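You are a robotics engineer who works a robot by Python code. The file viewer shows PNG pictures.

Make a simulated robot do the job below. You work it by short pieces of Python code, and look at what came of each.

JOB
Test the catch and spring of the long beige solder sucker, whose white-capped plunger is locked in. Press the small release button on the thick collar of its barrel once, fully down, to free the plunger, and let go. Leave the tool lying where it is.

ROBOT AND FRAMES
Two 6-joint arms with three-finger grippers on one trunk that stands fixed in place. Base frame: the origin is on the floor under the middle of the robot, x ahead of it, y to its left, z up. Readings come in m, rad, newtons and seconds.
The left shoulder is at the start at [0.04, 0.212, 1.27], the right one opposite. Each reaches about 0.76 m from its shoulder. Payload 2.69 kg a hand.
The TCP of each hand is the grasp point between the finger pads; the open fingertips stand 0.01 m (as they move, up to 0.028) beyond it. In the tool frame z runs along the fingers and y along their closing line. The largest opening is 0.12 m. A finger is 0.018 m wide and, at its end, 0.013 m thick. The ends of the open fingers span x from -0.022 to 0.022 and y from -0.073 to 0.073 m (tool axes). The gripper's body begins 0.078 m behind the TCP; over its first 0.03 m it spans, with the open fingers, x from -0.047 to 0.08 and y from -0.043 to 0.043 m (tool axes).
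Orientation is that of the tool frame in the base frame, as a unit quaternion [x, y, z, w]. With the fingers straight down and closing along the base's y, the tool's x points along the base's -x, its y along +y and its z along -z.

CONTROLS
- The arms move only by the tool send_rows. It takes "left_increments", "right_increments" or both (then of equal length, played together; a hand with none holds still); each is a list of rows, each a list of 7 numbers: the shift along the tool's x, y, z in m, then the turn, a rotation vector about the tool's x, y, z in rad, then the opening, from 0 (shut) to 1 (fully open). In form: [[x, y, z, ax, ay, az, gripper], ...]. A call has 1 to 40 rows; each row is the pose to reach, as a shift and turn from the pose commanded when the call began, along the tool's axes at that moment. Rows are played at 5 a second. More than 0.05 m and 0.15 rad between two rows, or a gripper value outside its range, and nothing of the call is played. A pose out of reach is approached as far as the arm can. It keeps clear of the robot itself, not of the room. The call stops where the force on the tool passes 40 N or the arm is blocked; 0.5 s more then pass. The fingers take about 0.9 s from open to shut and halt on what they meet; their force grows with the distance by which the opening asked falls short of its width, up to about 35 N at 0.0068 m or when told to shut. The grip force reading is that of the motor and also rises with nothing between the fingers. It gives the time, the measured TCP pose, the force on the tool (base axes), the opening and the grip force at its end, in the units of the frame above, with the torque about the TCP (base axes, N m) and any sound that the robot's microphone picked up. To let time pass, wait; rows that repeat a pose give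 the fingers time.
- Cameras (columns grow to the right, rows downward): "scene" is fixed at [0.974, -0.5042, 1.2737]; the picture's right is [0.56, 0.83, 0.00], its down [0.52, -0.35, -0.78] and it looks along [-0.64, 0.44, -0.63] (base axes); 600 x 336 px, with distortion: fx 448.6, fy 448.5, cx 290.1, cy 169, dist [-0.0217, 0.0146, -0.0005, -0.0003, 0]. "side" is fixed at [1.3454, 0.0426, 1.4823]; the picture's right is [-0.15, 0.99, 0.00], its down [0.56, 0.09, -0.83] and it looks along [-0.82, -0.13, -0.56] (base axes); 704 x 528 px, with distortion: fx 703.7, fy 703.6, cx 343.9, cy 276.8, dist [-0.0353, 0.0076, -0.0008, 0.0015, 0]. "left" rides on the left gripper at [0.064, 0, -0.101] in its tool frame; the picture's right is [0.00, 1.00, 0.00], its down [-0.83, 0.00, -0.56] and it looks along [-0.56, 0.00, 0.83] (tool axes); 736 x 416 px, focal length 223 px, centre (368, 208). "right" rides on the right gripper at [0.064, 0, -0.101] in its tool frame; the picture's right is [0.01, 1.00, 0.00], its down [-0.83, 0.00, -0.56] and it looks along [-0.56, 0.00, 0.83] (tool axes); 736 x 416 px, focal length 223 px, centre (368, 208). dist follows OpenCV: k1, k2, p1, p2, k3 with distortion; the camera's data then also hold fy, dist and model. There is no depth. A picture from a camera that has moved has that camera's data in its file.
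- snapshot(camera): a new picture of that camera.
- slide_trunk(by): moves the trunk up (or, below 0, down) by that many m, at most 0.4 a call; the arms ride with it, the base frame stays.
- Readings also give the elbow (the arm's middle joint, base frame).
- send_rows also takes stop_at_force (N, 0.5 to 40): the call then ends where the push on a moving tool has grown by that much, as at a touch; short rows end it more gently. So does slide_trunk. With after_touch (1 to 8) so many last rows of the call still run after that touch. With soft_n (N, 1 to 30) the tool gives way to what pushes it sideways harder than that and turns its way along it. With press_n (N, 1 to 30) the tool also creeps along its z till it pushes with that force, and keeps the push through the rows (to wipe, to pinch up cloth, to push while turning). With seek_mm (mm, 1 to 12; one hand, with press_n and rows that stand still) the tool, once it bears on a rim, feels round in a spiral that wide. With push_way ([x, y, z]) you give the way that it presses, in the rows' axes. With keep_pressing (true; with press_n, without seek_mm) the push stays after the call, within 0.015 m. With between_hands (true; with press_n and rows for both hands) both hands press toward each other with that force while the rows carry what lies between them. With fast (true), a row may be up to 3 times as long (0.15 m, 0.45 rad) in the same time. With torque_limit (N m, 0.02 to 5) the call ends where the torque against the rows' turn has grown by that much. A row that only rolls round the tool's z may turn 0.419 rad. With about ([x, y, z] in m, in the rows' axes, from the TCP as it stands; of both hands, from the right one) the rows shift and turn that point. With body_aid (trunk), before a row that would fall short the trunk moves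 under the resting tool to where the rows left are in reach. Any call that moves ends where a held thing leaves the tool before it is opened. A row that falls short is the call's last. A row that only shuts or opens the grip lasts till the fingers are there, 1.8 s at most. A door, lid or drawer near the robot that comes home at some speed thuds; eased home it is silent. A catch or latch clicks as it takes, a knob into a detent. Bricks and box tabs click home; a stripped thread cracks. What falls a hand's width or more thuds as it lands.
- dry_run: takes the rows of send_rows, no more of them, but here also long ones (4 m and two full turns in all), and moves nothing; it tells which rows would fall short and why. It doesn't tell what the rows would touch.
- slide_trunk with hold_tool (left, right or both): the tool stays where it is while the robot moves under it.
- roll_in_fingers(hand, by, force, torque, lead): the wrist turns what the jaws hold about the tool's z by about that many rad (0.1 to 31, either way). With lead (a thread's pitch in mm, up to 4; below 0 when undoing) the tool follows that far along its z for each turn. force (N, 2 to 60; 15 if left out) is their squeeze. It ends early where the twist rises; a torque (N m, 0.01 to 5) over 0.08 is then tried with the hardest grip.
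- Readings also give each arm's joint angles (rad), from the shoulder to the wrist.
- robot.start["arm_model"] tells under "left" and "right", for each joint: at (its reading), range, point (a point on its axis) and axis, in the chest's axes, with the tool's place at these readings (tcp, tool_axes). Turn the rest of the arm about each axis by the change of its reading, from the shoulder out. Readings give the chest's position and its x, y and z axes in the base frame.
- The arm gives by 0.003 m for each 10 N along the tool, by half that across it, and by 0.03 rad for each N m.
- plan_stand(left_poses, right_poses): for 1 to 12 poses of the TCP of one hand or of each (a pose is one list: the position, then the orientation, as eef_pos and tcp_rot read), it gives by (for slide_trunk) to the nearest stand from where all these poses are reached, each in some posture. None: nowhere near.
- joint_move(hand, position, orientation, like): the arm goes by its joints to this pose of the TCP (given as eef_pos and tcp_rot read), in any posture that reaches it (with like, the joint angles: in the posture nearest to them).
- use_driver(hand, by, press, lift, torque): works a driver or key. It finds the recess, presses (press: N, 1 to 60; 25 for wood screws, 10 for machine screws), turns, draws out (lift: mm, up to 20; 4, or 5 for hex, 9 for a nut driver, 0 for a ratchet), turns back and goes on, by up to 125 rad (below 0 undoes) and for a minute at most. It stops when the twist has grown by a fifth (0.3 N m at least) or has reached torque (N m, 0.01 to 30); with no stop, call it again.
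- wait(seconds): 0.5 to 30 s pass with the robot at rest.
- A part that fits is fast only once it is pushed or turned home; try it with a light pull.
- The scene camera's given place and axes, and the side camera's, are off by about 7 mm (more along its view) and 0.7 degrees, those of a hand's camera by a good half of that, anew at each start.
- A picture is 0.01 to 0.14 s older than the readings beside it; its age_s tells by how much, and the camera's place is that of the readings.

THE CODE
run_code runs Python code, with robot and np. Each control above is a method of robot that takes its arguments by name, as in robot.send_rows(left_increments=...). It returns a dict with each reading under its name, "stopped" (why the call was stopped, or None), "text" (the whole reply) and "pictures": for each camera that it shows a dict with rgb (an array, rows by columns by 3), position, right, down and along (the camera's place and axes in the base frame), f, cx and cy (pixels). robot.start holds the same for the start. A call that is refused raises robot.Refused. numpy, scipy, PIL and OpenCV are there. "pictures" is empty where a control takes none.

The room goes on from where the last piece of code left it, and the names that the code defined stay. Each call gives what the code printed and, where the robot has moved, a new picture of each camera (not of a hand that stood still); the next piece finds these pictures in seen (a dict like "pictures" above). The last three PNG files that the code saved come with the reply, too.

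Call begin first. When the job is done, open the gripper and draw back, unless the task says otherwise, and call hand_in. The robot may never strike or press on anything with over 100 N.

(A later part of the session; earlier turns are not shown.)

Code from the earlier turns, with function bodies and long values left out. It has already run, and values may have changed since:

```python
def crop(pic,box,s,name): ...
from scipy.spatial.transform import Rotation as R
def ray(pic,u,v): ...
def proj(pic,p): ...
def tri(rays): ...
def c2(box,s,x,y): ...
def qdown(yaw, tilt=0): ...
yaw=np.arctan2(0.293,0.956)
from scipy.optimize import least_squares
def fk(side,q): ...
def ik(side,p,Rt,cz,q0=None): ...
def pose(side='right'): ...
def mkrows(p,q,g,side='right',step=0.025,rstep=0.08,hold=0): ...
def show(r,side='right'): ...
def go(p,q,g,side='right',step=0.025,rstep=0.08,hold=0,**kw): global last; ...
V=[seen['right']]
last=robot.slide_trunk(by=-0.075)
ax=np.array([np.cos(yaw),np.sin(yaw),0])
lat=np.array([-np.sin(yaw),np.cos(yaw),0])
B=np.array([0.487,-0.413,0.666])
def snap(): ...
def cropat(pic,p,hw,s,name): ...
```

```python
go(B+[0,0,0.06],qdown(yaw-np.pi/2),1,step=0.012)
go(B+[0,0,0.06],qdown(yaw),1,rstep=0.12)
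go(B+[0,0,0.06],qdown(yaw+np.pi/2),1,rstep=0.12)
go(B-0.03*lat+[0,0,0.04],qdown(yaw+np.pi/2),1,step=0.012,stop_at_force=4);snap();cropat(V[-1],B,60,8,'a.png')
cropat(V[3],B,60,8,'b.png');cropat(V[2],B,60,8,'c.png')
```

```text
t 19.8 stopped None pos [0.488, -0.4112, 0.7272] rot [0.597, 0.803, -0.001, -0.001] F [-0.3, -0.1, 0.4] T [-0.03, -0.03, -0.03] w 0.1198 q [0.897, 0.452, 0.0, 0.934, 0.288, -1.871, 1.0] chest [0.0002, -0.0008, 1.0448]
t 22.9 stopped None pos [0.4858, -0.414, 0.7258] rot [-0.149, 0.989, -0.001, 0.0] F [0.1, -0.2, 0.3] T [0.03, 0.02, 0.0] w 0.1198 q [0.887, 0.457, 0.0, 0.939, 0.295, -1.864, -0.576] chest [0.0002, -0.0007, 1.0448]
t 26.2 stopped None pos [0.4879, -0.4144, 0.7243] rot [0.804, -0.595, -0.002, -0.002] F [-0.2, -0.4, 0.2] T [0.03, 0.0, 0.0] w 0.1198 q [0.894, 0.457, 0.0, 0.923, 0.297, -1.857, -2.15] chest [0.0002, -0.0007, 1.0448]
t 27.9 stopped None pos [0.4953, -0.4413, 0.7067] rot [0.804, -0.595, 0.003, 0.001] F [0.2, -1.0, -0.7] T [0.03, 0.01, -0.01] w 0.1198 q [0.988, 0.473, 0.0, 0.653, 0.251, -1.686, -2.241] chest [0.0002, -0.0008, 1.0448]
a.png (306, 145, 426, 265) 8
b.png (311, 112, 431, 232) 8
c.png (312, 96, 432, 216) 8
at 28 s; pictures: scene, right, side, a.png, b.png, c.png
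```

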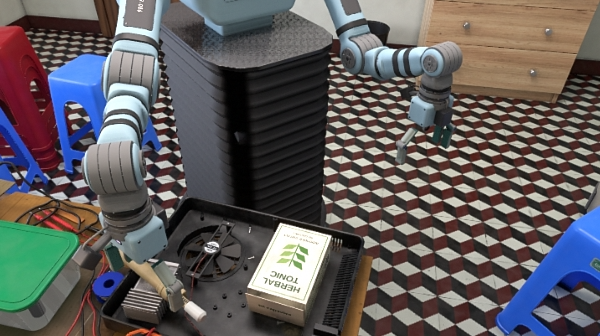

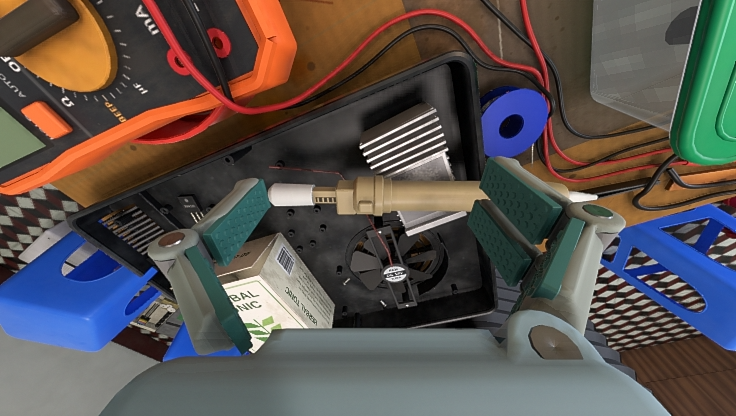

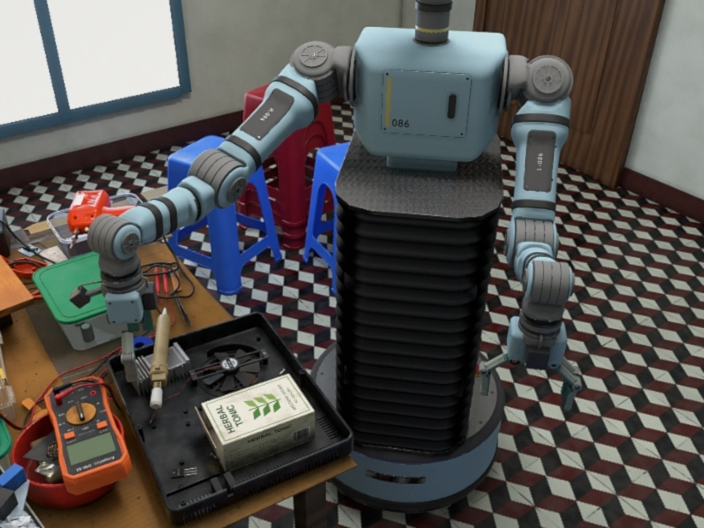

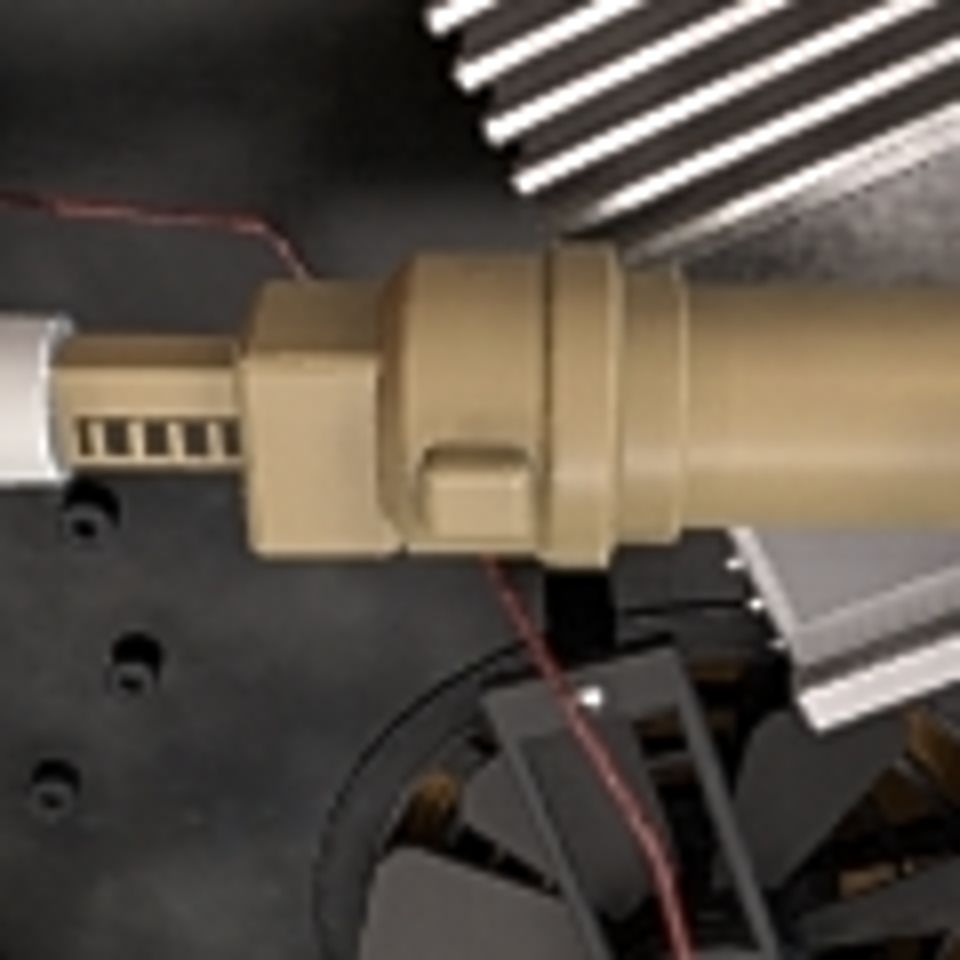

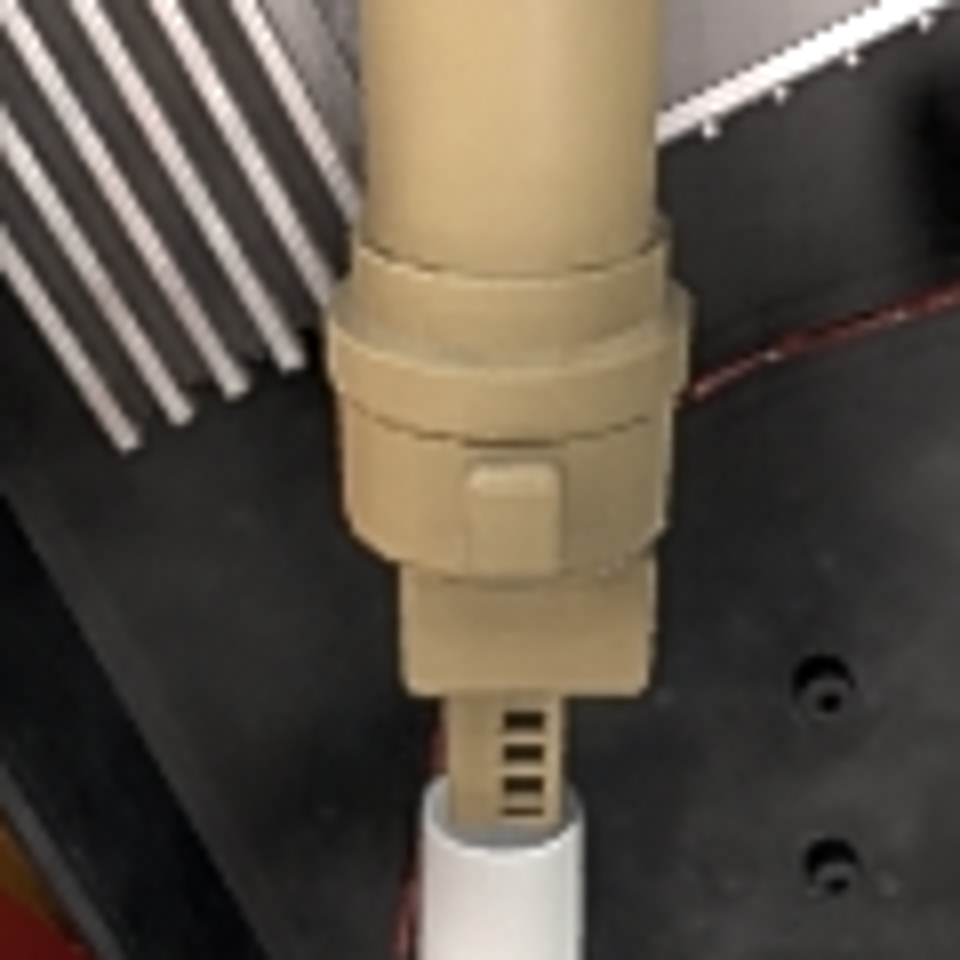

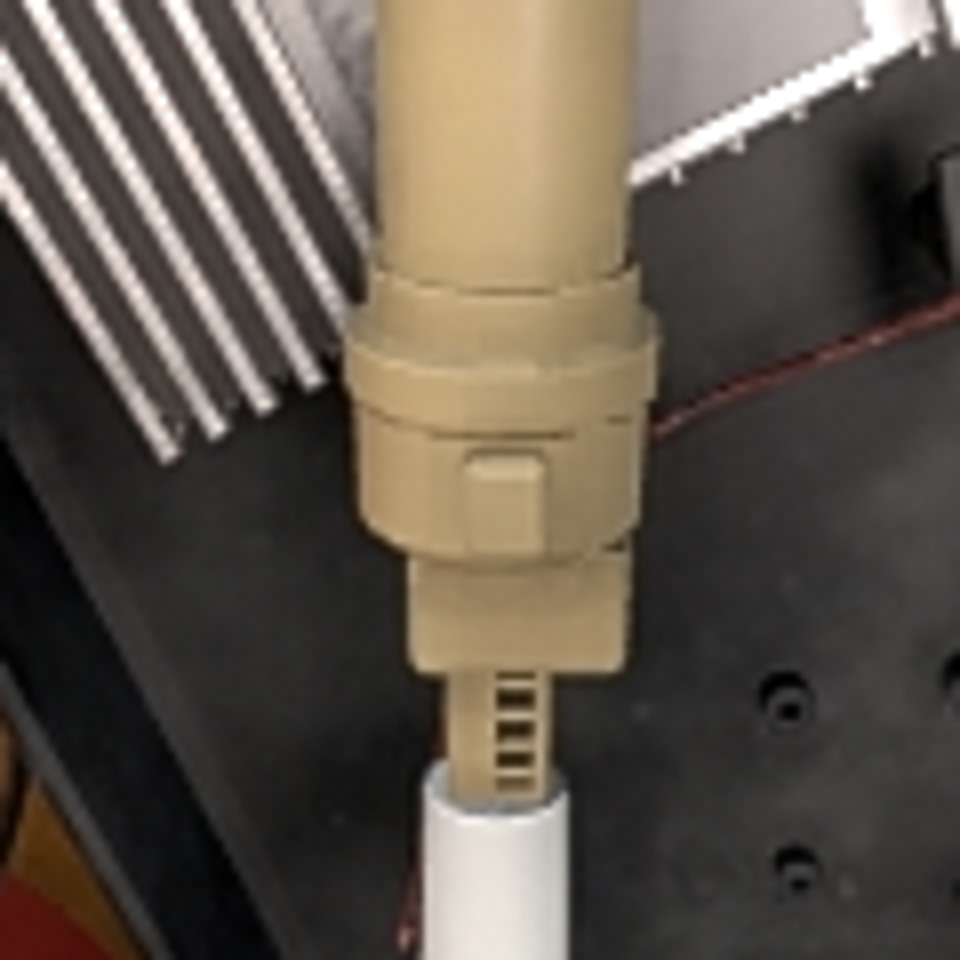

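```python
bx={2:(312,96),3:(311,112),4:(307,46),5:(309,159),6:(306,145)}
obs={'btn':{2:(505,508),3:(513,528),4:(518,537),5:(533,497),6:(474,505)},
'h2':{2:(514,760),3:(523,784),4:(532,935),5:(881,392),6:(117,437)},
'h3':{2:(514,729),3:(523,752),4:(533,893),5:(843,392),6:(157,437)},
'f1':{2:(170,458),3:(130,445),4:(80,528),5:(557,608),6:(432,20)},
'f2':{2:(218,433),3:(182,418),4:(141,492),5:(537,570),6:(462,77)},
'blkm':{2:(415,668),3:(408,692),4:(398,803),5:(752,500),6:(245,357)},
'blkp':{2:(625,668),3:(648,690),4:(678,800),5:(765,318),6:(252,552)},
'ringtop':{2:(503,400),3:(510,412),4:(515,380),5:(435,490),6:(575,490)}}
O={n:{i:c2(bx[i],8,*uv) for i,uv in d.items()} for n,d in obs.items()}
O['screw']={6:c2(bx[6],8,592,695),5:(358,132),3:c2((280,40),5,826,497)}
O['hsc']={6:c2(bx[6],8,820,730),3:c2((280,40),5,848,333),5:(329,135)}
O['fan']={5:(323,25),6:(396,273),3:(539,110),1:(481,92),0:(450,110)}
O['fin1far']={5:c2(bx[5],8,140,765),3:(277,93),6:(433,108)}
def corr(pic,x):
    M=np.array([pic['right'],pic['down'],pic['along']]).T
    M2=M@R.from_rotvec(x[3:6]).as_matrix()
    return dict(pic,position=pic['position']+M@x[:3],right=M2[:,0],down=M2[:,1],along=M2[:,2],cx=pic['cx']-0.5,cy=pic['cy']-0.5)
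names=list(O)
x0=np.r_[np.zeros(6),np.concatenate([tri([ray(V[i],*uv) for i,uv in O[n].items()])[0] for n in names])]
def res(x):
    r=[x[:3]/0.003*0.5,x[3:6]/0.006*0.5]
    for k,n in enumerate(names):
        for i,uv in O[n].items():
            r.append((proj(corr(V[i],x),x[6+3*k:9+3*k])-uv)*(0.3 if n in('ringtop','fin1far') else 1))
    return np.concatenate(r)
s=least_squares(res,x0,loss='soft_l1',x_scale=0.001);X=s.x[:6];print(X,np.sqrt(np.mean(s.fun**2)))
PT={n:s.x[6+3*k:9+3*k] for k,n in enumerate(names)}
for k,n in enumerate(names):
    d=PT[n]-PT['btn'];print(n,PT[n],x0[6+3*k:9+3*k],'ax,lat,z mm',(np.array([d@ax,d@lat,d[2]])*1000).round(1))
print(s.fun.round(1))
```

```text
[-0.0018 -0.0004 -0.0004 -0.0007 -0.0021  0.0052] 0.7420847987811109
btn [ 0.4894 -0.4116  0.6676] [ 0.4891 -0.4106  0.6674] ax,lat,z mm [0. 0. 0.]
h2 [ 0.5243 -0.3989  0.6521] [ 0.5238 -0.3977  0.6519] ax,lat,z mm [ 37.    1.9 -15.5]
h3 [ 0.5204 -0.4001  0.6521] [ 0.5199 -0.399   0.6519] ax,lat,z mm [ 33.    1.9 -15.5]
f1 [ 0.5047 -0.4462  0.64  ] [ 0.5045 -0.4452  0.6397] ax,lat,z mm [  4.4 -37.6 -27.5]
f2 [ 0.5004 -0.4417  0.6398] [ 0.5002 -0.4407  0.6395] ax,lat,z mm [  1.6 -32.  -27.7]
blkm [ 0.5146 -0.414   0.6559] [ 0.5142 -0.4128  0.6556] ax,lat,z mm [ 23.3  -9.6 -11.7]
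blkp [ 0.5075 -0.3916  0.6562] [ 0.507  -0.3905  0.656 ] ax,lat,z mm [ 23.1  13.8 -11.4]
ringtop [ 0.4801 -0.4148  0.6655] [ 0.4798 -0.4139  0.6655] ax,lat,z mm [-9.9 -0.3 -2. ]
screw [ 0.4594 -0.3613  0.627 ] [ 0.459 -0.361  0.627] ax,lat,z mm [-14.   56.9 -40.6]
hsc [ 0.4363 -0.3702  0.6305] [ 0.4354 -0.3703  0.634 ] ax,lat,z mm [-38.6  55.1 -37.1]
fan [ 0.4199 -0.3045  0.6267] [ 0.4191 -0.3048  0.6268] ax,lat,z mm [-35.1 122.8 -40.8]
fin1far [ 0.4622 -0.4882  0.6394] [ 0.4624 -0.4877  0.6393] ax,lat,z mm [-48.5 -65.2 -28.2]
[-0.3 -0.1 -0.1 -0.1 -0.2  0.4  0.2  1.4 -0.1  0.1 -0.1 -0.3  0.2 -0.3
  0.7 -0.2  0.1  0.7 -0.1 -0.1 -0.  -0.4  0.4 -0.   0.4 -0.1  0.1  0.9
  0.  -0.1 -0.1 -0.4  0.4 -0.   0.3 -0.1  0.   0.7 -0.   0.1 -0.1 -0.4
 -0.  -0.2  0.1 -0.1 -0.   0.8  0.2  0.1  0.  -0.3 -0.3 -0.1  0.1 -0.3
  0.   1.1  0.1 -0.2  0.3 -0.6 -0.4  0.2 -0.6 -0.2 -0.1  1.  -0.1  0.
 -0.4 -0.4  0.4 -0.5  0.9  0.2  0.   0.6 -0.  -0.1 -0.1 -0.  -0.  -0.2
  0.3 -0.1 -0.2 -0.3 -0.3  0.1  0.2  0.1 -4.7 -3.8  1.2  0.3 -2.8  0.5
 -0.9  0.1 -0.9 -0.2 -0.3  0.4 -0.   0.1  1.3 -0.3  0.2 -0.   0.1  0.1
  0.3 -0.1]
at 28 s; pictures: none, as the robot has not moved
```

```python
crop(V[5],(140,170,380,250),5,'a.png')
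crop(V[6],(380,150,620,250),5,'b.png')
crop(V[6],(140,160,330,290),6,'c.png')
```

```text
at 28 s; pictures: a.png, b.png, c.png
```

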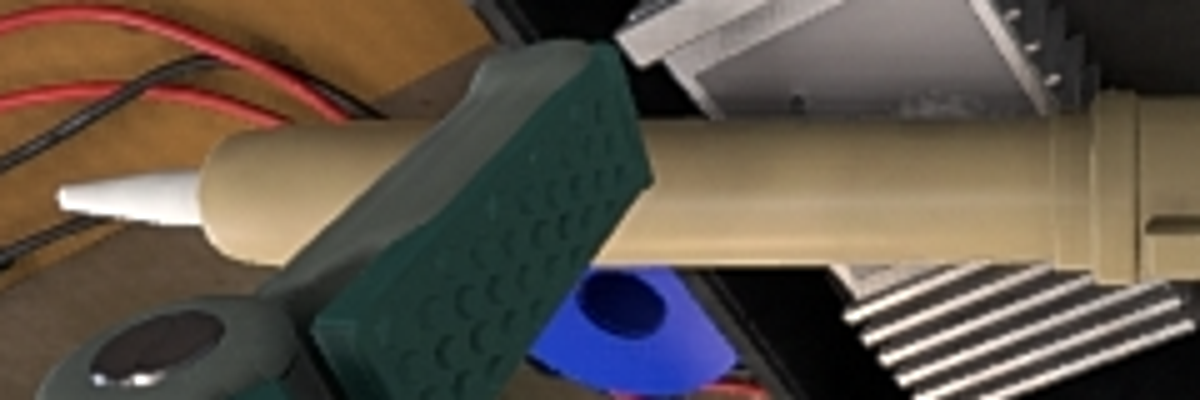

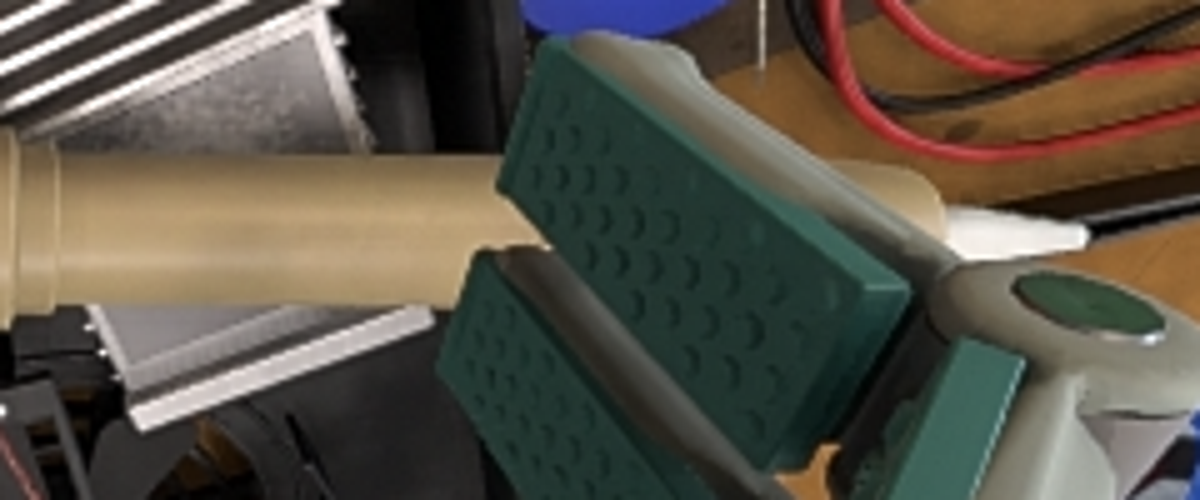

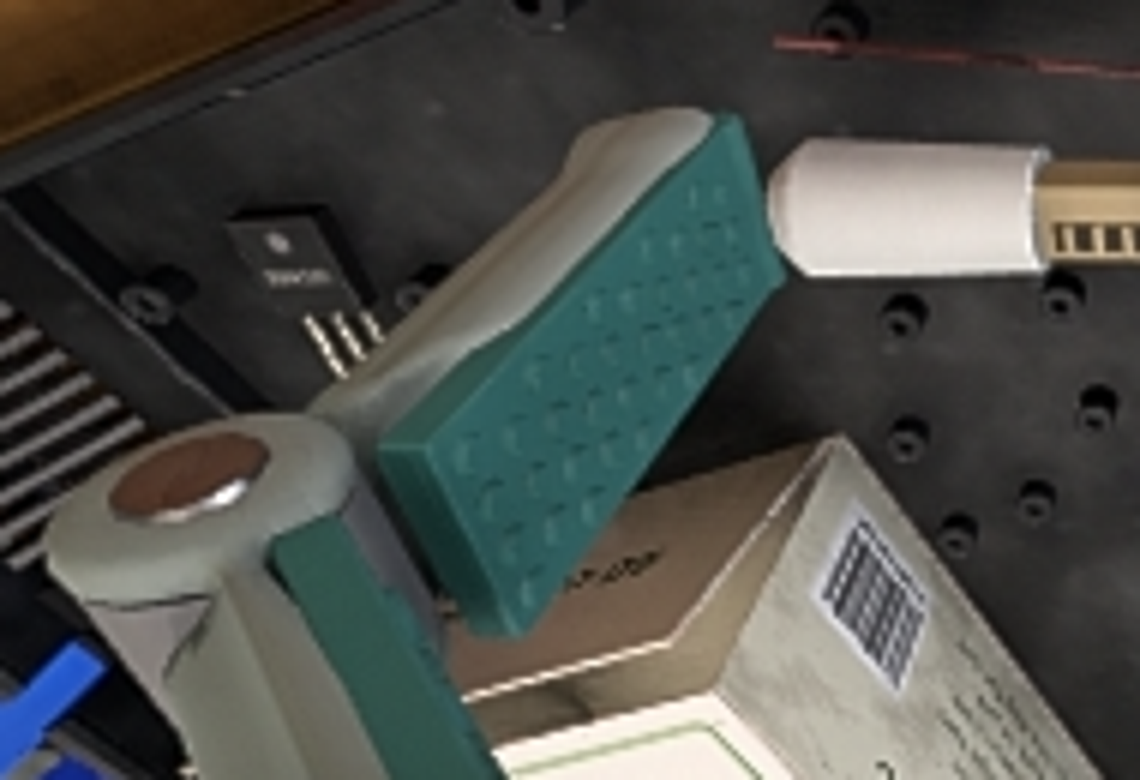

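```python
Bt=PT['btn']
def loc(p): d=np.array(p)-Bt;return (np.array([d@ax,d@lat,d[2]])*1000).round(1)
C=lambda i:corr(V[i],X)
tip=tri([ray(C(5),*c2((140,170),5,58,199)),ray(C(6),*c2((380,150),5,1088,237))]);print('tip',tip,loc(tip[0]))
E=[(5,c2((140,170),5,*uv)) for uv in [(300,124),(260,264),(700,120),(700,266),(1000,117),(1000,263)]]+[(6,c2((380,150),5,*uv)) for uv in [(100,150),(100,303),(400,155),(400,307),(860,163)]]
E+=[(3,c2((280,40),5,*uv)) for uv in [(371,20),(589,20),(383,450),(566,450)]]
def rc(x):
    a=Bt+x[0]*lat+[0,0,x[1]];d=ax+x[2]*lat+[0,0,x[3]];d=d/np.linalg.norm(d);r=[]
    for i,uv in E:
        o,e=ray(C(i),*uv);n=np.cross(d,e);r.append(abs((o-a)@n)/np.linalg.norm(n)-x[4])
    return np.array(r)*1000
s2=least_squares(rc,[0,-0.018,0,0,0.012],x_scale=0.001);print(s2.x,s2.fun.round(2))
# fingertip pad corners in tool frame, assuming pad face at |y|=0.06
r6=robot.snapshot(camera='right');pc=corr(r6['pictures']['right'],X);p0,R0=pose()
for nm,uv,y in [('s1',c2((140,160),6,738,115),-0.06),('s2',c2((140,160),6,785,280),-0.06),('sb1',c2((140,160),6,425,447),-0.06),('sb2',c2((140,160),6,520,638),-0.06),('d1',c2((380,150),5,545,38),0.06),('d2',c2((380,150),5,498,190),0.06),('d3',c2((380,150),5,478,252),0.06),('d4',c2((380,150),5,437,372),0.06)]:
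    o,e=ray(pc,*uv);o=R0.inv().apply(o-p0);e=R0.inv().apply(e);print(nm,(o+e*(y-o[1])/e[1])*1000)
```

```text
tip (array([ 0.3101, -0.4669,  0.6527]), [0.0006, 0.0006]) [-187.7   -0.3  -14.8]
[-0.0004 -0.0188 -0.0058 -0.021   0.0123] [-0.55 -0.66 -0.11  0.15  0.23 -0.03  0.34  0.26  0.16  0.19 -0.17  0.11
 -0.28  0.06  0.31]
s1 [  8.075  -60.      10.8494]
s2 [-10.1599 -60.      10.5936]
sb1 [  9.7194 -60.     -37.9595]
sb2 [ -7.2572 -60.     -38.2514]
d1 [22.0404 60.      6.7272]
d2 [ 4.6054 60.      6.4929]
d3 [-3.4848 60.      6.5508]
d4 [-21.3778  60.       7.1716]
at 28 s; pictures: none, as the robot has not moved
```

```python
Q=qdown(yaw+np.pi/2);T=Bt-0.063*ax
for cz in (1.045,1.08,1.1):
    for z in (0.67,0.70,0.74):
        q,e=ik('right',np.r_[T[:2],z],R.from_quat(Q).as_matrix(),cz,last['right_joint angles']);print(cz,z,q.round(2),round(e,4))
last=robot.slide_trunk(by=0.04);show(last)
go(np.r_[T[:2],0.72],Q,1,step=0.012,hold=1)
go(np.r_[T[:2],0.693],Q,1,step=0.004,stop_at_force=3)
def fing():
    p,Rr=pose();return loc(p+Rr.apply([0,-0.06,0.01])),loc(p+Rr.apply([0,0.06,0.01]))
print(fing())
snap();cropat(V[-1],Bt,70,7,'a.png')
```

```text
1.045 0.67 [ 0.58  0.57  0.    1.2   0.48 -1.83 -2.07] 0.0
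1.045 0.7 [ 0.61  0.59  0.    1.27  0.51 -1.92 -2.05] 0.0
1.045 0.74 [ 0.65  0.63  0.    1.34  0.56 -2.01 -2.02] 0.0058
1.08 0.67 [ 0.56  0.53  0.    1.09  0.45 -1.71 -2.11] 0.0
1.08 0.7 [ 0.58  0.56  0.    1.18  0.48 -1.81 -2.08] 0.0
1.08 0.74 [ 0.62  0.59  0.    1.28  0.51 -1.94 -2.04] 0.0
1.1 0.67 [ 0.56  0.51  0.    1.02  0.43 -1.64 -2.13] 0.0
1.1 0.7 [ 0.57  0.54  0.    1.13  0.46 -1.75 -2.1 ] 0.0
1.1 0.74 [ 0.59  0.58  0.    1.23  0.5  -1.87 -2.06] 0.0
t 29.0 stopped None pos [0.4951, -0.442, 0.7459] rot [0.804, -0.595, 0.003, 0.002] F [-0.1, 0.0, 0.4] T [0.02, 0.03, -0.02] w 0.1198 q [0.99, 0.473, 0.0, 0.651, 0.25, -1.686, -2.243] chest [-0.0014, -0.0008, 1.0839]
t 30.9 stopped None pos [0.4298, -0.4283, 0.7191] rot [0.804, -0.595, 0.002, -0.003] F [-0.2, -0.2, 0.2] T [0.01, 0.02, 0.02] w 0.1198 q [0.59, 0.574, 0.0, 1.229, 0.494, -1.862, -2.058] chest [-0.0016, -0.0007, 1.0839]
t 32.7 stopped None pos [0.429, -0.43, 0.6943] rot [0.804, -0.595, 0.0, 0.002] F [-0.1, 0.2, 0.1] T [-0.03, 0.0, -0.04] w 0.1198 q [0.574, 0.552, 0.0, 1.155, 0.464, -1.782, -2.087] chest [-0.0016, -0.0007, 1.0839]
(array([-3.2,  0.1, 16.5]), array([-123.2,    0.2,   16.9]))
a.png (197, 111, 337, 251) 7
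at 33 s; pictures: scene, right, left, side, a.png
```

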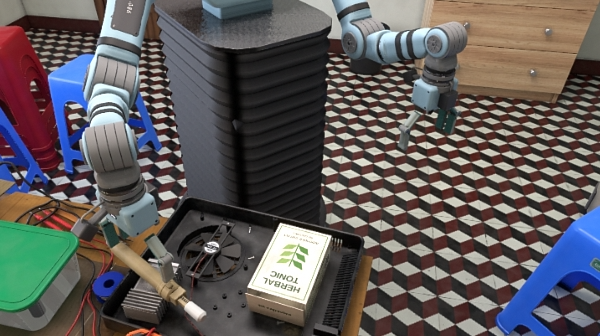

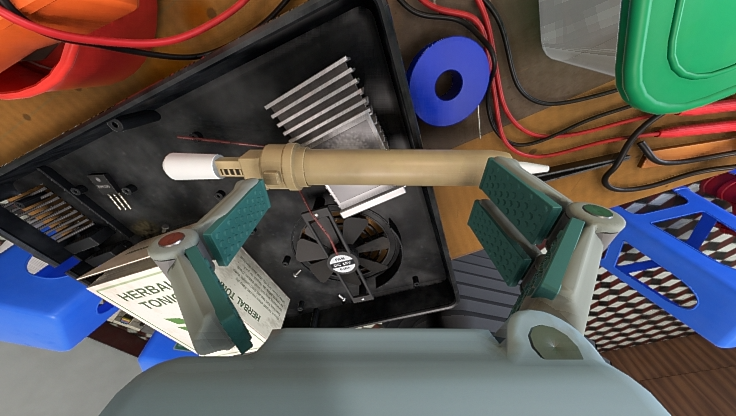

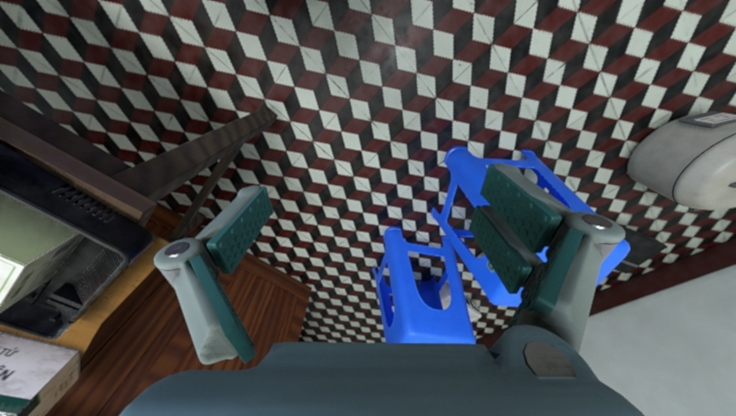

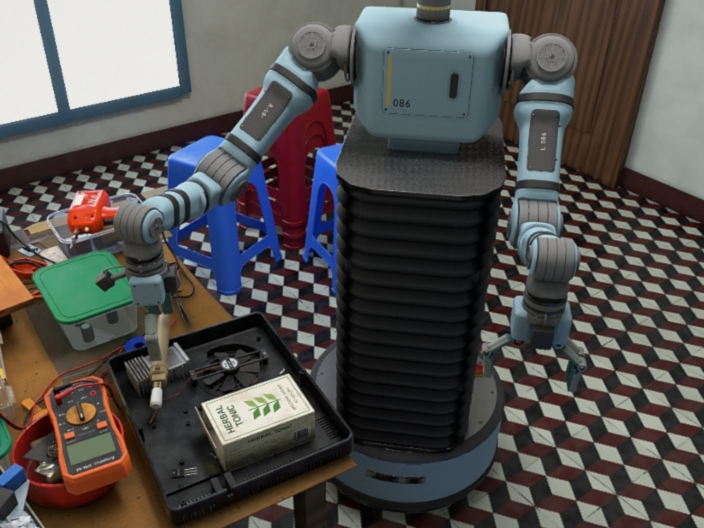

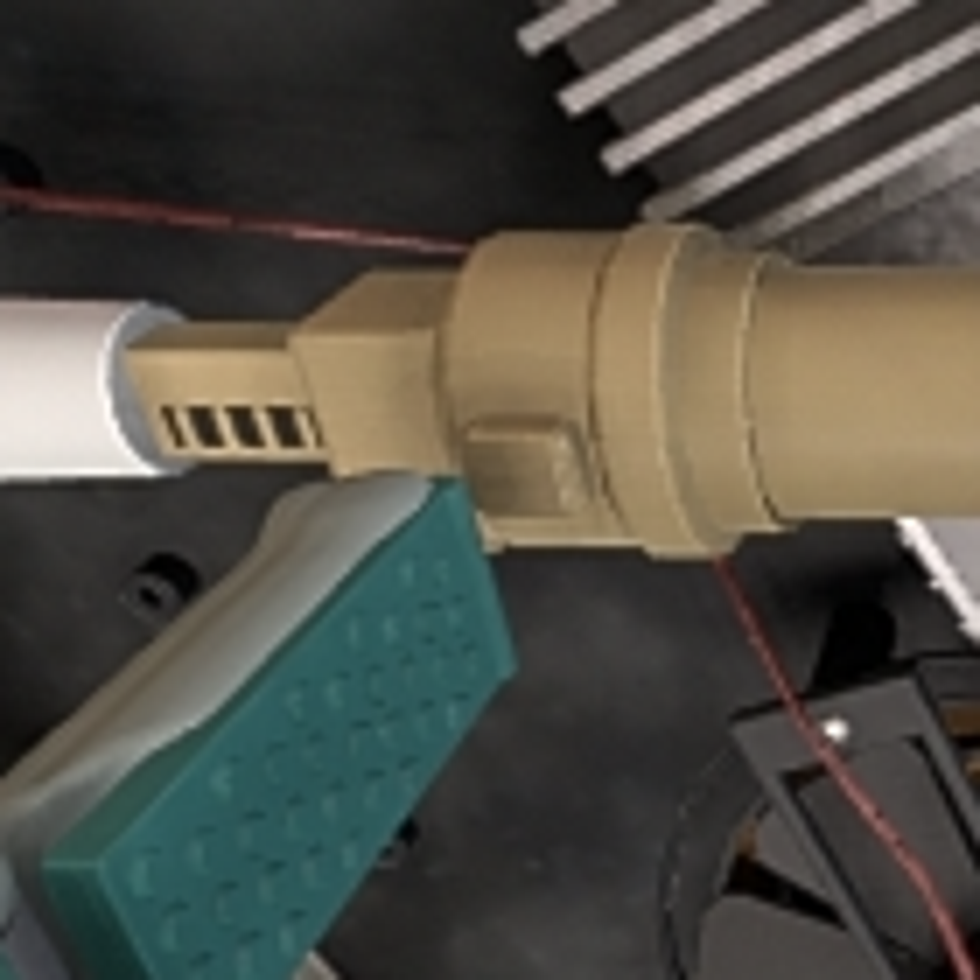

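```python
print((proj(corr(V[-1],X),Bt)+0.5-[197,111])*7)
def dz(d,n=2,hold=3,**kw):
    global last
    rows=[[0,0,d*(i+1)/n,0,0,0,1] for i in range(n)];rows+= [rows[-1]]*hold
    last=robot.send_rows(right_increments=rows,**kw)
    print('t',last['time'],last['stopped'],'fing',*fing(),'F',last['right_contact_force'],'T',last['right_torque'],'w',last['right_grip_width'])
    for l in last['text'].splitlines():
        if any(k in l.lower() for k in('sound','mean','click','heard')): print('   ',l)
    return last
r=dz(0.012,n=8,stop_at_force=2.5)
print(r['text'])
snap();crop(V[-1],(180,120,340,260),7,'a.png')
sc=robot.snapshot(camera='scene')['pictures']['scene'];crop(sc,(100,230,220,330),8,'b.png')
sd=robot.snapshot(camera='side')['pictures']['side'];crop(sd,(110,310,210,420),8,'c.png')
```

```text
[516.9093 503.2949]
t 35.1 None fing [-6.  -1.7  4.1] [-126.    -1.6    4.5] F [-0.5, -0.6, -0.7] T [0.01, 0.01, 0.03] w 0.1198
    left_mean force: [-0.1, -0.16, -0.08]
    right_mean force: [0.22, -0.19, -0.17]
time: 35.1
left_eef_pos: [0.4542, 0.2114, 0.711]
left_tcp_rot: [0.0, 1.0, -0.001, 0.0]
left_contact_force: [0.2, -0.1, -0.4]
left_mean force: [-0.1, -0.16, -0.08]
left_torque: [-0.03, 0.01, -0.01]
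left_grip_width: 0.1198
left_grasp_force: 0.1
left_joint angles: [0.588, 0.0, 0.0, 1.415, 0.0, -2.004, 0.0]
left_elbow: [0.2268, 0.2135, 0.8547]
right_eef_pos: [0.4269, -0.4325, 0.6819]
right_tcp_rot: [0.804, -0.595, 0.0, 0.002]
right_contact_force: [-0.5, -0.6, -0.7]
right_mean force: [0.22, -0.19, -0.17]
right_torque: [0.01, 0.01, 0.03]
right_grip_width: 0.1198
right_grasp_force: 0.1
right_joint angles: [0.565, 0.546, 0.0, 1.117, 0.457, -1.738, -2.101]
right_elbow: [0.1974, -0.3637, 0.8886]
right joints allow a turn about the tool's z of: [5.061, -0.873]
trunk travel left (down, up): [-0.211, 0.286]
chest position: [-0.0016, -0.0007, 1.0839]
chest axes: [[1.0, 0.0, -0.0002], [0.0, 1.0, 0.0001], [0.0002, -0.0001, 1.0]]
at 35 s; pictures: scene, right, side, a.png, b.png, c.png
```

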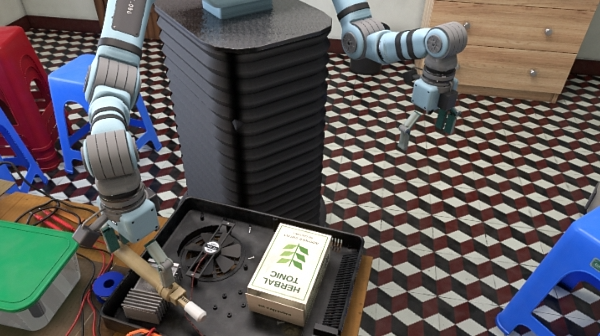

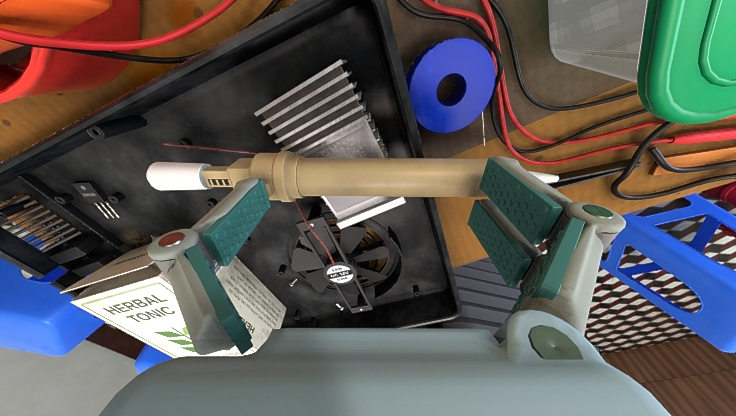

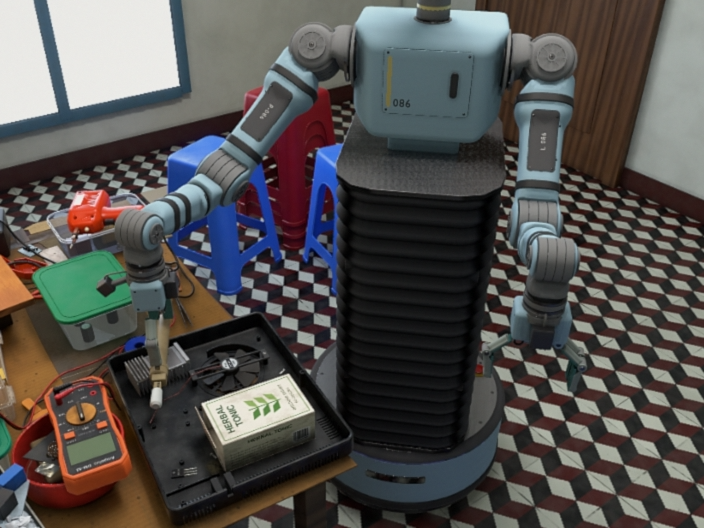

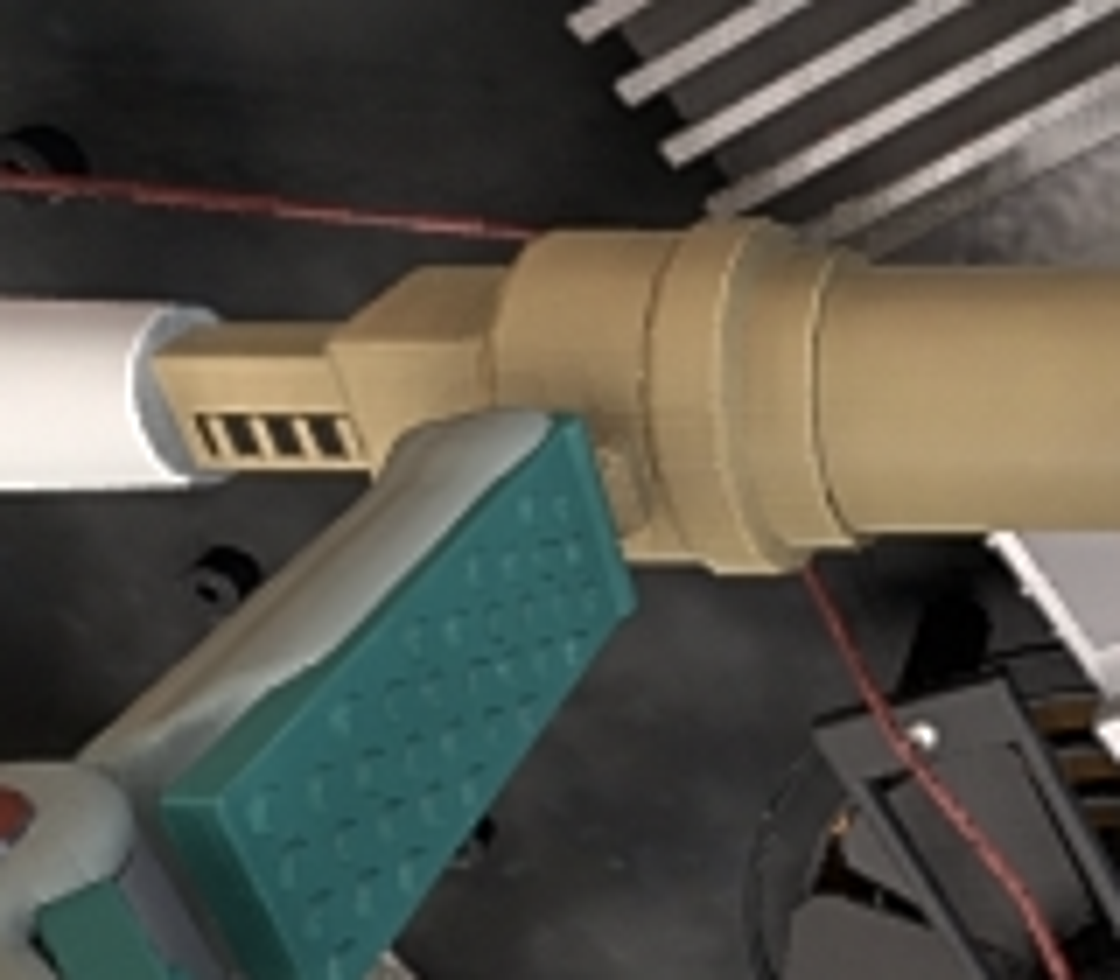

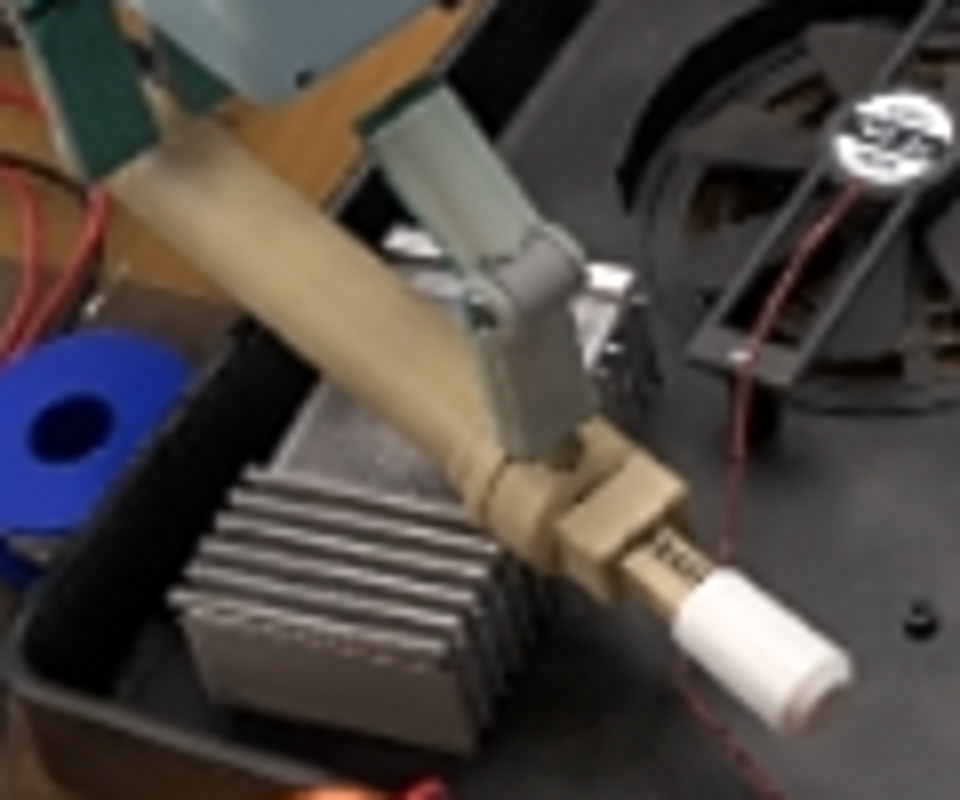

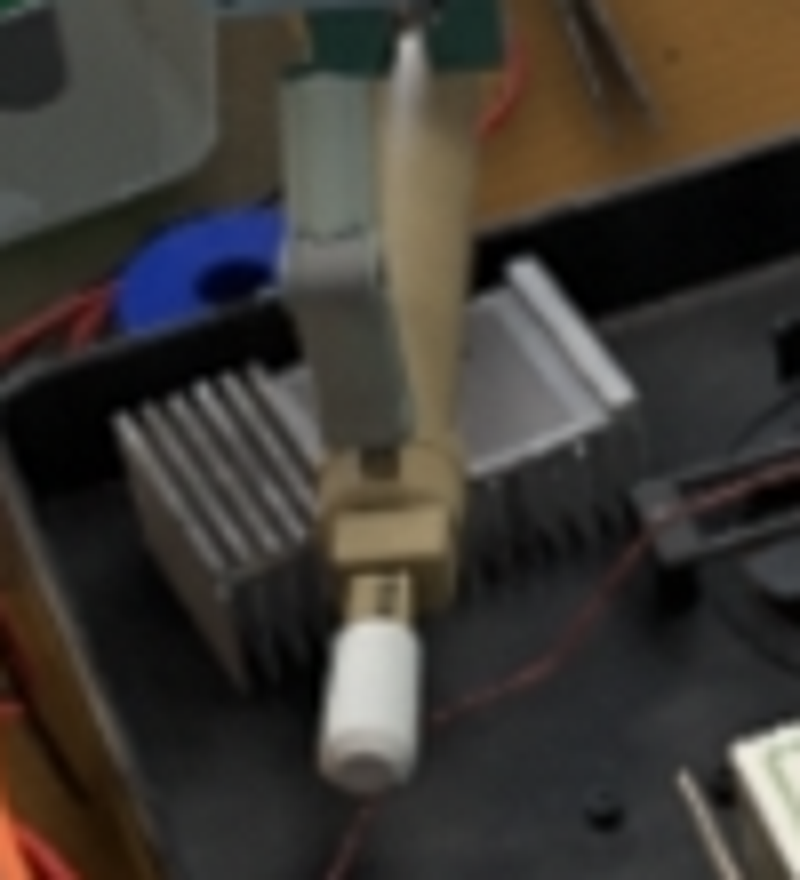

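```python
PT['tip']=tip[0]
pc0=pc;Mc=np.array([pc['right'],pc['down'],pc['along']]).T
camR=R0.inv().as_matrix()@Mc;camP=R0.inv().apply(pc['position']-p0)   # camera in tool frame
def pnp(pic,ob,lock=0.004):
    c=corr(pic,X);M=np.array([c['right'],c['down'],c['along']]).T
    def mk(x):
        M2=R.from_rotvec(x[3:]).as_matrix()@M
        return dict(c,position=c['position']+x[:3],right=M2[:,0],down=M2[:,1],along=M2[:,2]),M2
    def rr(x):
        cc,_=mk(x);return np.r_[np.concatenate([proj(cc,PT[n])-uv for n,uv in ob.items()]),x[3:]/lock*0.5]
    s=least_squares(rr,np.zeros(6),x_scale=0.001,loss='soft_l1');cc,M2=mk(s.x)
    Rt=M2@camR.T;pt=cc['position']-Rt@camP
    print('corr',s.x,'rms',np.sqrt(np.mean(s.fun**2)).round(2),'finger',loc(pt+Rt@[0,-0.06,0.01]),'pair',loc(pt+Rt@[0,0.06,0.01]))
    return cc
f=lambda b,d:{n:c2(b,7,*uv) for n,uv in d.items()}
o1=f((197,111),dict(btn=(512,472),h2=(207,427),h3=(247,427),f1=(524,42),f2=(567,105),screw=(835,730),blkm=(298,335)));o1.update(fan=(343,264),fin1far=(348,58),tip=(549,169))
o2=f((180,120),dict(h2=(243,434),h3=(285,434),f1=(575,30),f2=(623,94),screw=(922,736),blkm=(337,345)));o2.update(fan=(341,274),fin1far=(343,61),tip=(558,178))
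pnp(V[-2],o1);cc=pnp(V[-1],o2)
print(camP)
```

```text
corr [ 0.001   0.0024  0.0013 -0.0057 -0.0014  0.0072] rms 2.92 finger [-2.4 -0.4 16.9] pair [-122.4   -1.1   17.1]
corr [ 0.0008  0.0008  0.0004 -0.0048  0.0037  0.0053] rms 3.1 finger [-3.6 -2.1  4.3] pair [-123.6   -2.7    5.1]
[ 0.064  -0.0018 -0.1012]
at 35 s; pictures: none, as the robot has not moved
```

```python
for pic,ob in ((V[-2],o1),(V[-1],o2)):
    cc=pnp(pic,ob)
    for n,uv in ob.items(): print('  ',n,(proj(cc,PT[n])-uv).round(1),(proj(corr(pic,X),PT[n])-uv).round(1))
print(len(V))
crop(V[-1],(300,40,620,320),4,'a.png')
```

```text
corr [ 0.001   0.0024  0.0013 -0.0057 -0.0014  0.0072] rms 2.92 finger [-2.4 -0.4 16.9] pair [-122.4   -1.1   17.1]
   btn [2.4 1.5] [0.7 4.5]
   h2 [1.4 0.4] [0.  3.3]
   h3 [1.5 0.4] [0.1 3.3]
   f1 [-4.5 -8.4] [-6.7 -5.5]
   f2 [-4.3 -8.3] [-6.4 -5.5]
   screw [0.7 0.5] [0. 2.]
   blkm [ 0.3 -0.1] [-1.4  2.9]
   fan [0.1 0.1] [-0.1  1. ]
   fin1far [-1.4 -0.7] [-4.2  1.7]
   tip [-0.4  1.4] [-1.3  2.3]
corr [ 0.0008  0.0008  0.0004 -0.0048  0.0037  0.0053] rms 3.1 finger [-3.6 -2.1  4.3] pair [-123.6   -2.7    5.1]
   h2 [2.1 1. ] [2.7 1.7]
   h3 [2.2 1. ] [2.9 1.6]
   f1 [-4.2 -8.8] [-4.3 -8.1]
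   f2 [-4.  -8.4] [-4.  -7.7]
   screw [1.4 0.3] [2.  0.4]
   blkm [ 0.7 -0.2] [1.1 0.5]
   fan [-0.1  0.2] [ 0.7 -0. ]
   fin1far [-0.6 -0.2] [-1.2  0.1]
   tip [-0.2  1.8] [1.  1.6]
9
at 35 s; pictures: a.png
```

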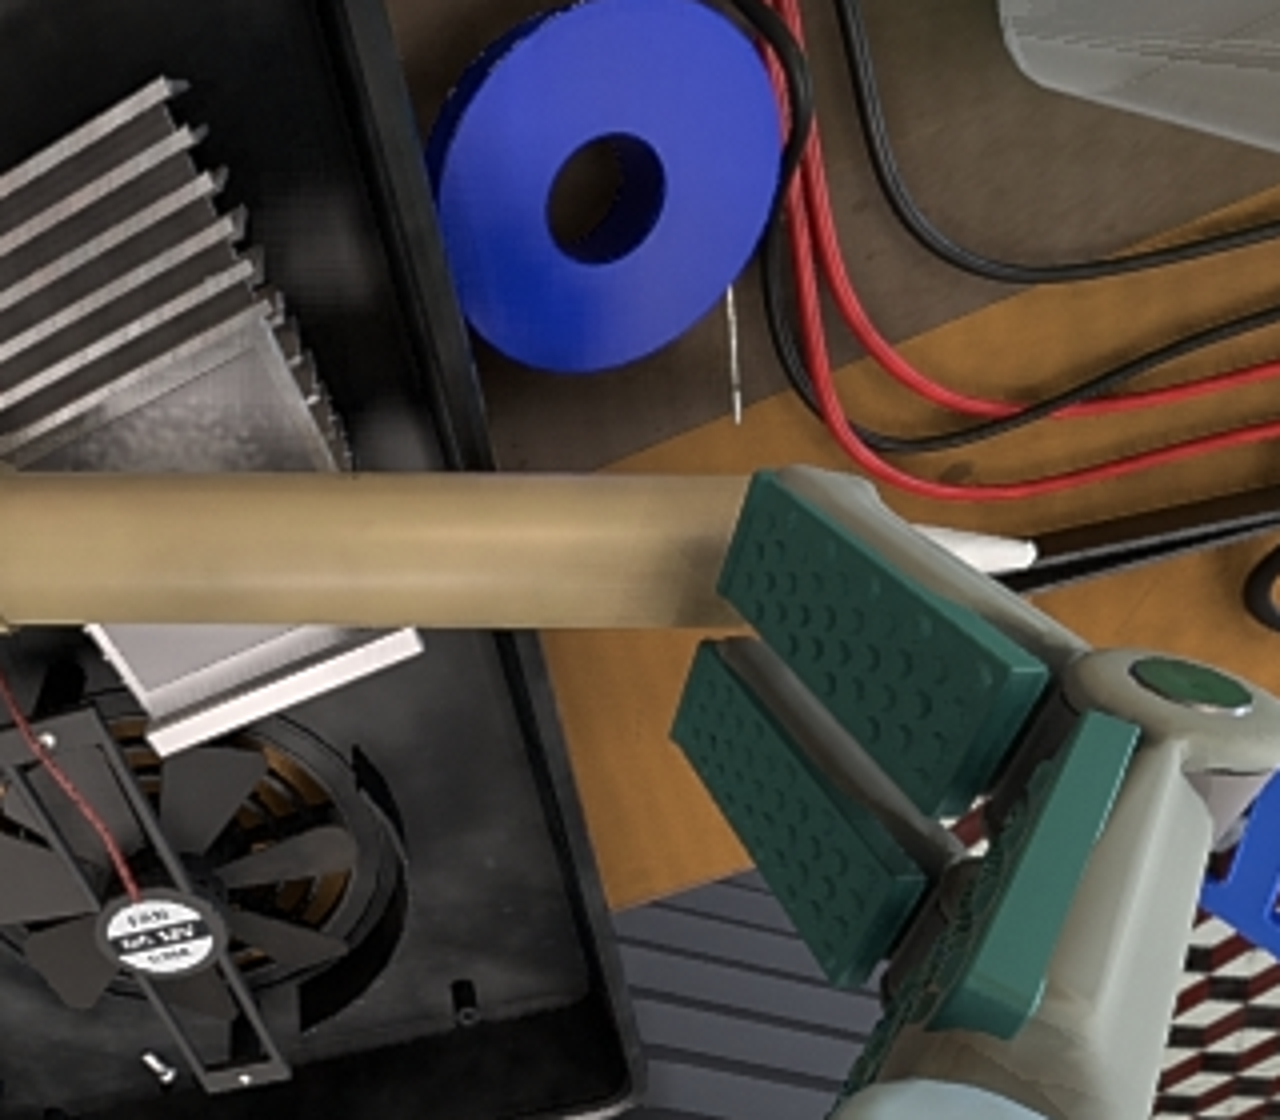

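```python
for ob in (o1,o2): ob['f2']=ob.pop('f1')
o2['tip']=c2((300,40),4,1036,552);o2['fin1far']=c2((300,40),4,167,82);o2['fan']=c2((300,40),4,160,938)
O['tip']={5:c2((140,170),5,58,199),6:c2((380,150),5,1088,237)}
O.pop('hsc');O.pop('ringtop')
for i,ob in ((7,o1),(8,o2)):
    for n,uv in ob.items(): O[n][i]=uv
names=list(O);nv=9
def camv(i,x):
    c=corr(V[i],x[:6]);d=x[6+6*i:12+6*i];M2=R.from_rotvec(d[3:]).as_matrix()@np.array([c['right'],c['down'],c['along']]).T
    return dict(c,position=c['position']+d[:3],right=M2[:,0],down=M2[:,1],along=M2[:,2]),M2
k0=6+6*nv
def res2(x):
    r=[x[:3]/0.003*0.4,x[3:6]/0.006*0.4,(x[6:k0].reshape(nv,6)/np.array([.001]*3+[.003]*3)*0.4).ravel()]
    cs=[camv(i,x)[0] for i in range(nv)]
    for k,n in enumerate(names):
        for i,uv in O[n].items(): r.append((proj(cs[i],x[k0+3*k:k0+3+3*k])-uv)*(0.4 if n in('fin1far','fan') else 1))
    return np.concatenate(r)
s=least_squares(res2,np.r_[X,np.zeros(6*nv),np.concatenate([PT[n] for n in names])],loss='soft_l1',x_scale=0.001)
X=s.x[:6];print(X,np.sqrt(np.mean(s.fun**2)));print(s.x[6:k0].reshape(nv,6)*1000)
for k,n in enumerate(names): PT[n]=s.x[k0+3*k:k0+3+3*k]
Bt=PT['btn'];print(Bt,{n:loc(PT[n]) for n in names})
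pc=corr(r6['pictures']['right'],X);Mc=np.array([pc['right'],pc['down'],pc['along']]).T
camR=R0.inv().as_matrix()@Mc;camP=R0.inv().apply(pc['position']-p0);print(camP)
for i in (7,8):
    cc,M2=camv(i,s.x);Rt=M2@camR.T;pt=cc['position']-Rt@camP
    print(i,'finger',loc(pt+Rt@[0,-0.06,0.01]),'pair',loc(pt+Rt@[0,0.06,0.01]))
for nm,uv,y in [('s1',c2((140,160),6,738,115),-0.06),('s2',c2((140,160),6,785,280),-0.06),('d1',c2((380,150),5,545,38),0.06),('d2',c2((380,150),5,498,190),0.06),('d3',c2((380,150),5,478,252),0.06),('d4',c2((380,150),5,437,372),0.06)]:
    o,e=ray(pc,*uv);o=R0.inv().apply(o-p0);e=R0.inv().apply(e);print(nm,(o+e*(y-o[1])/e[1])*1000,(o+e*(0.01-o[2])/e[2])*1000)
```

```text
[-0.0018  0.0008  0.0006  0.0044 -0.0003 -0.0017] 0.24320432933810518
[[-0.0608  0.3338  0.1262  1.2453  0.1721  0.1405]
 [ 0.135  -0.0098 -0.0083 -0.0349 -0.3467 -0.1577]
 [ 0.5879  0.0469  0.022   0.1413 -0.3406 -0.4948]
 [-0.0219 -0.2879 -0.3092  0.8824  0.4431 -1.5381]
 [-0.4669 -0.2768 -0.8795 -0.0961  0.9005 -0.0416]
 [-0.0663  0.0924  0.3245 -0.7206  0.7373 -0.2286]
 [ 0.005  -0.43   -0.0718  0.0597 -1.4643  0.1263]
 [ 0.4033  0.7959  0.7472  0.3069 -1.9382  3.1727]
 [-0.5128 -0.2347  0.0308 -1.1696  1.3739 -0.4452]]
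[ 0.4897 -0.4119  0.6679] {'btn': array([0., 0., 0.]), 'h2': array([ 36.6,   2.2, -15.4]), 'h3': array([ 32.6,   2.2, -15.3]), 'f1': array([  4.5, -37.2, -27.3]), 'f2': array([  1.7, -31.6, -27.4]), 'blkm': array([ 22.7,  -9. , -11.4]), 'blkp': array([ 22.8,  14. , -11.3]), 'screw': array([-14.3,  56.6, -40.5]), 'fan': array([-35.7, 122.3, -41.1]), 'fin1far': array([-48.7, -64.6, -28.3]), 'tip': array([-187. ,   -1.7,  -15. ])}
[ 0.0624 -0.0018 -0.1011]
7 finger [-3.1 -0.9 16.5] pair [-123.1   -1.2   16.4]
8 finger [-4.6 -2.4  4. ] pair [-124.6   -2.3    4.3]
s1 [  6.5663 -60.      11.3023] [  7.2138 -59.3259  10.    ]
s2 [-11.8557 -60.      11.3753] [-10.947  -59.2886  10.    ]
d1 [21.4101 60.      7.1948] [20.347  61.6022 10.    ]
d2 [ 4.0873 60.      6.844 ] [ 2.3807 61.8085 10.    ]
d3 [-3.9282 60.      6.8484] [-5.8664 61.8058 10.    ]
d4 [-21.6057  60.       7.3506] [-23.6595  61.5111  10.    ]
at 35 s; pictures: none, as the robot has not moved
```

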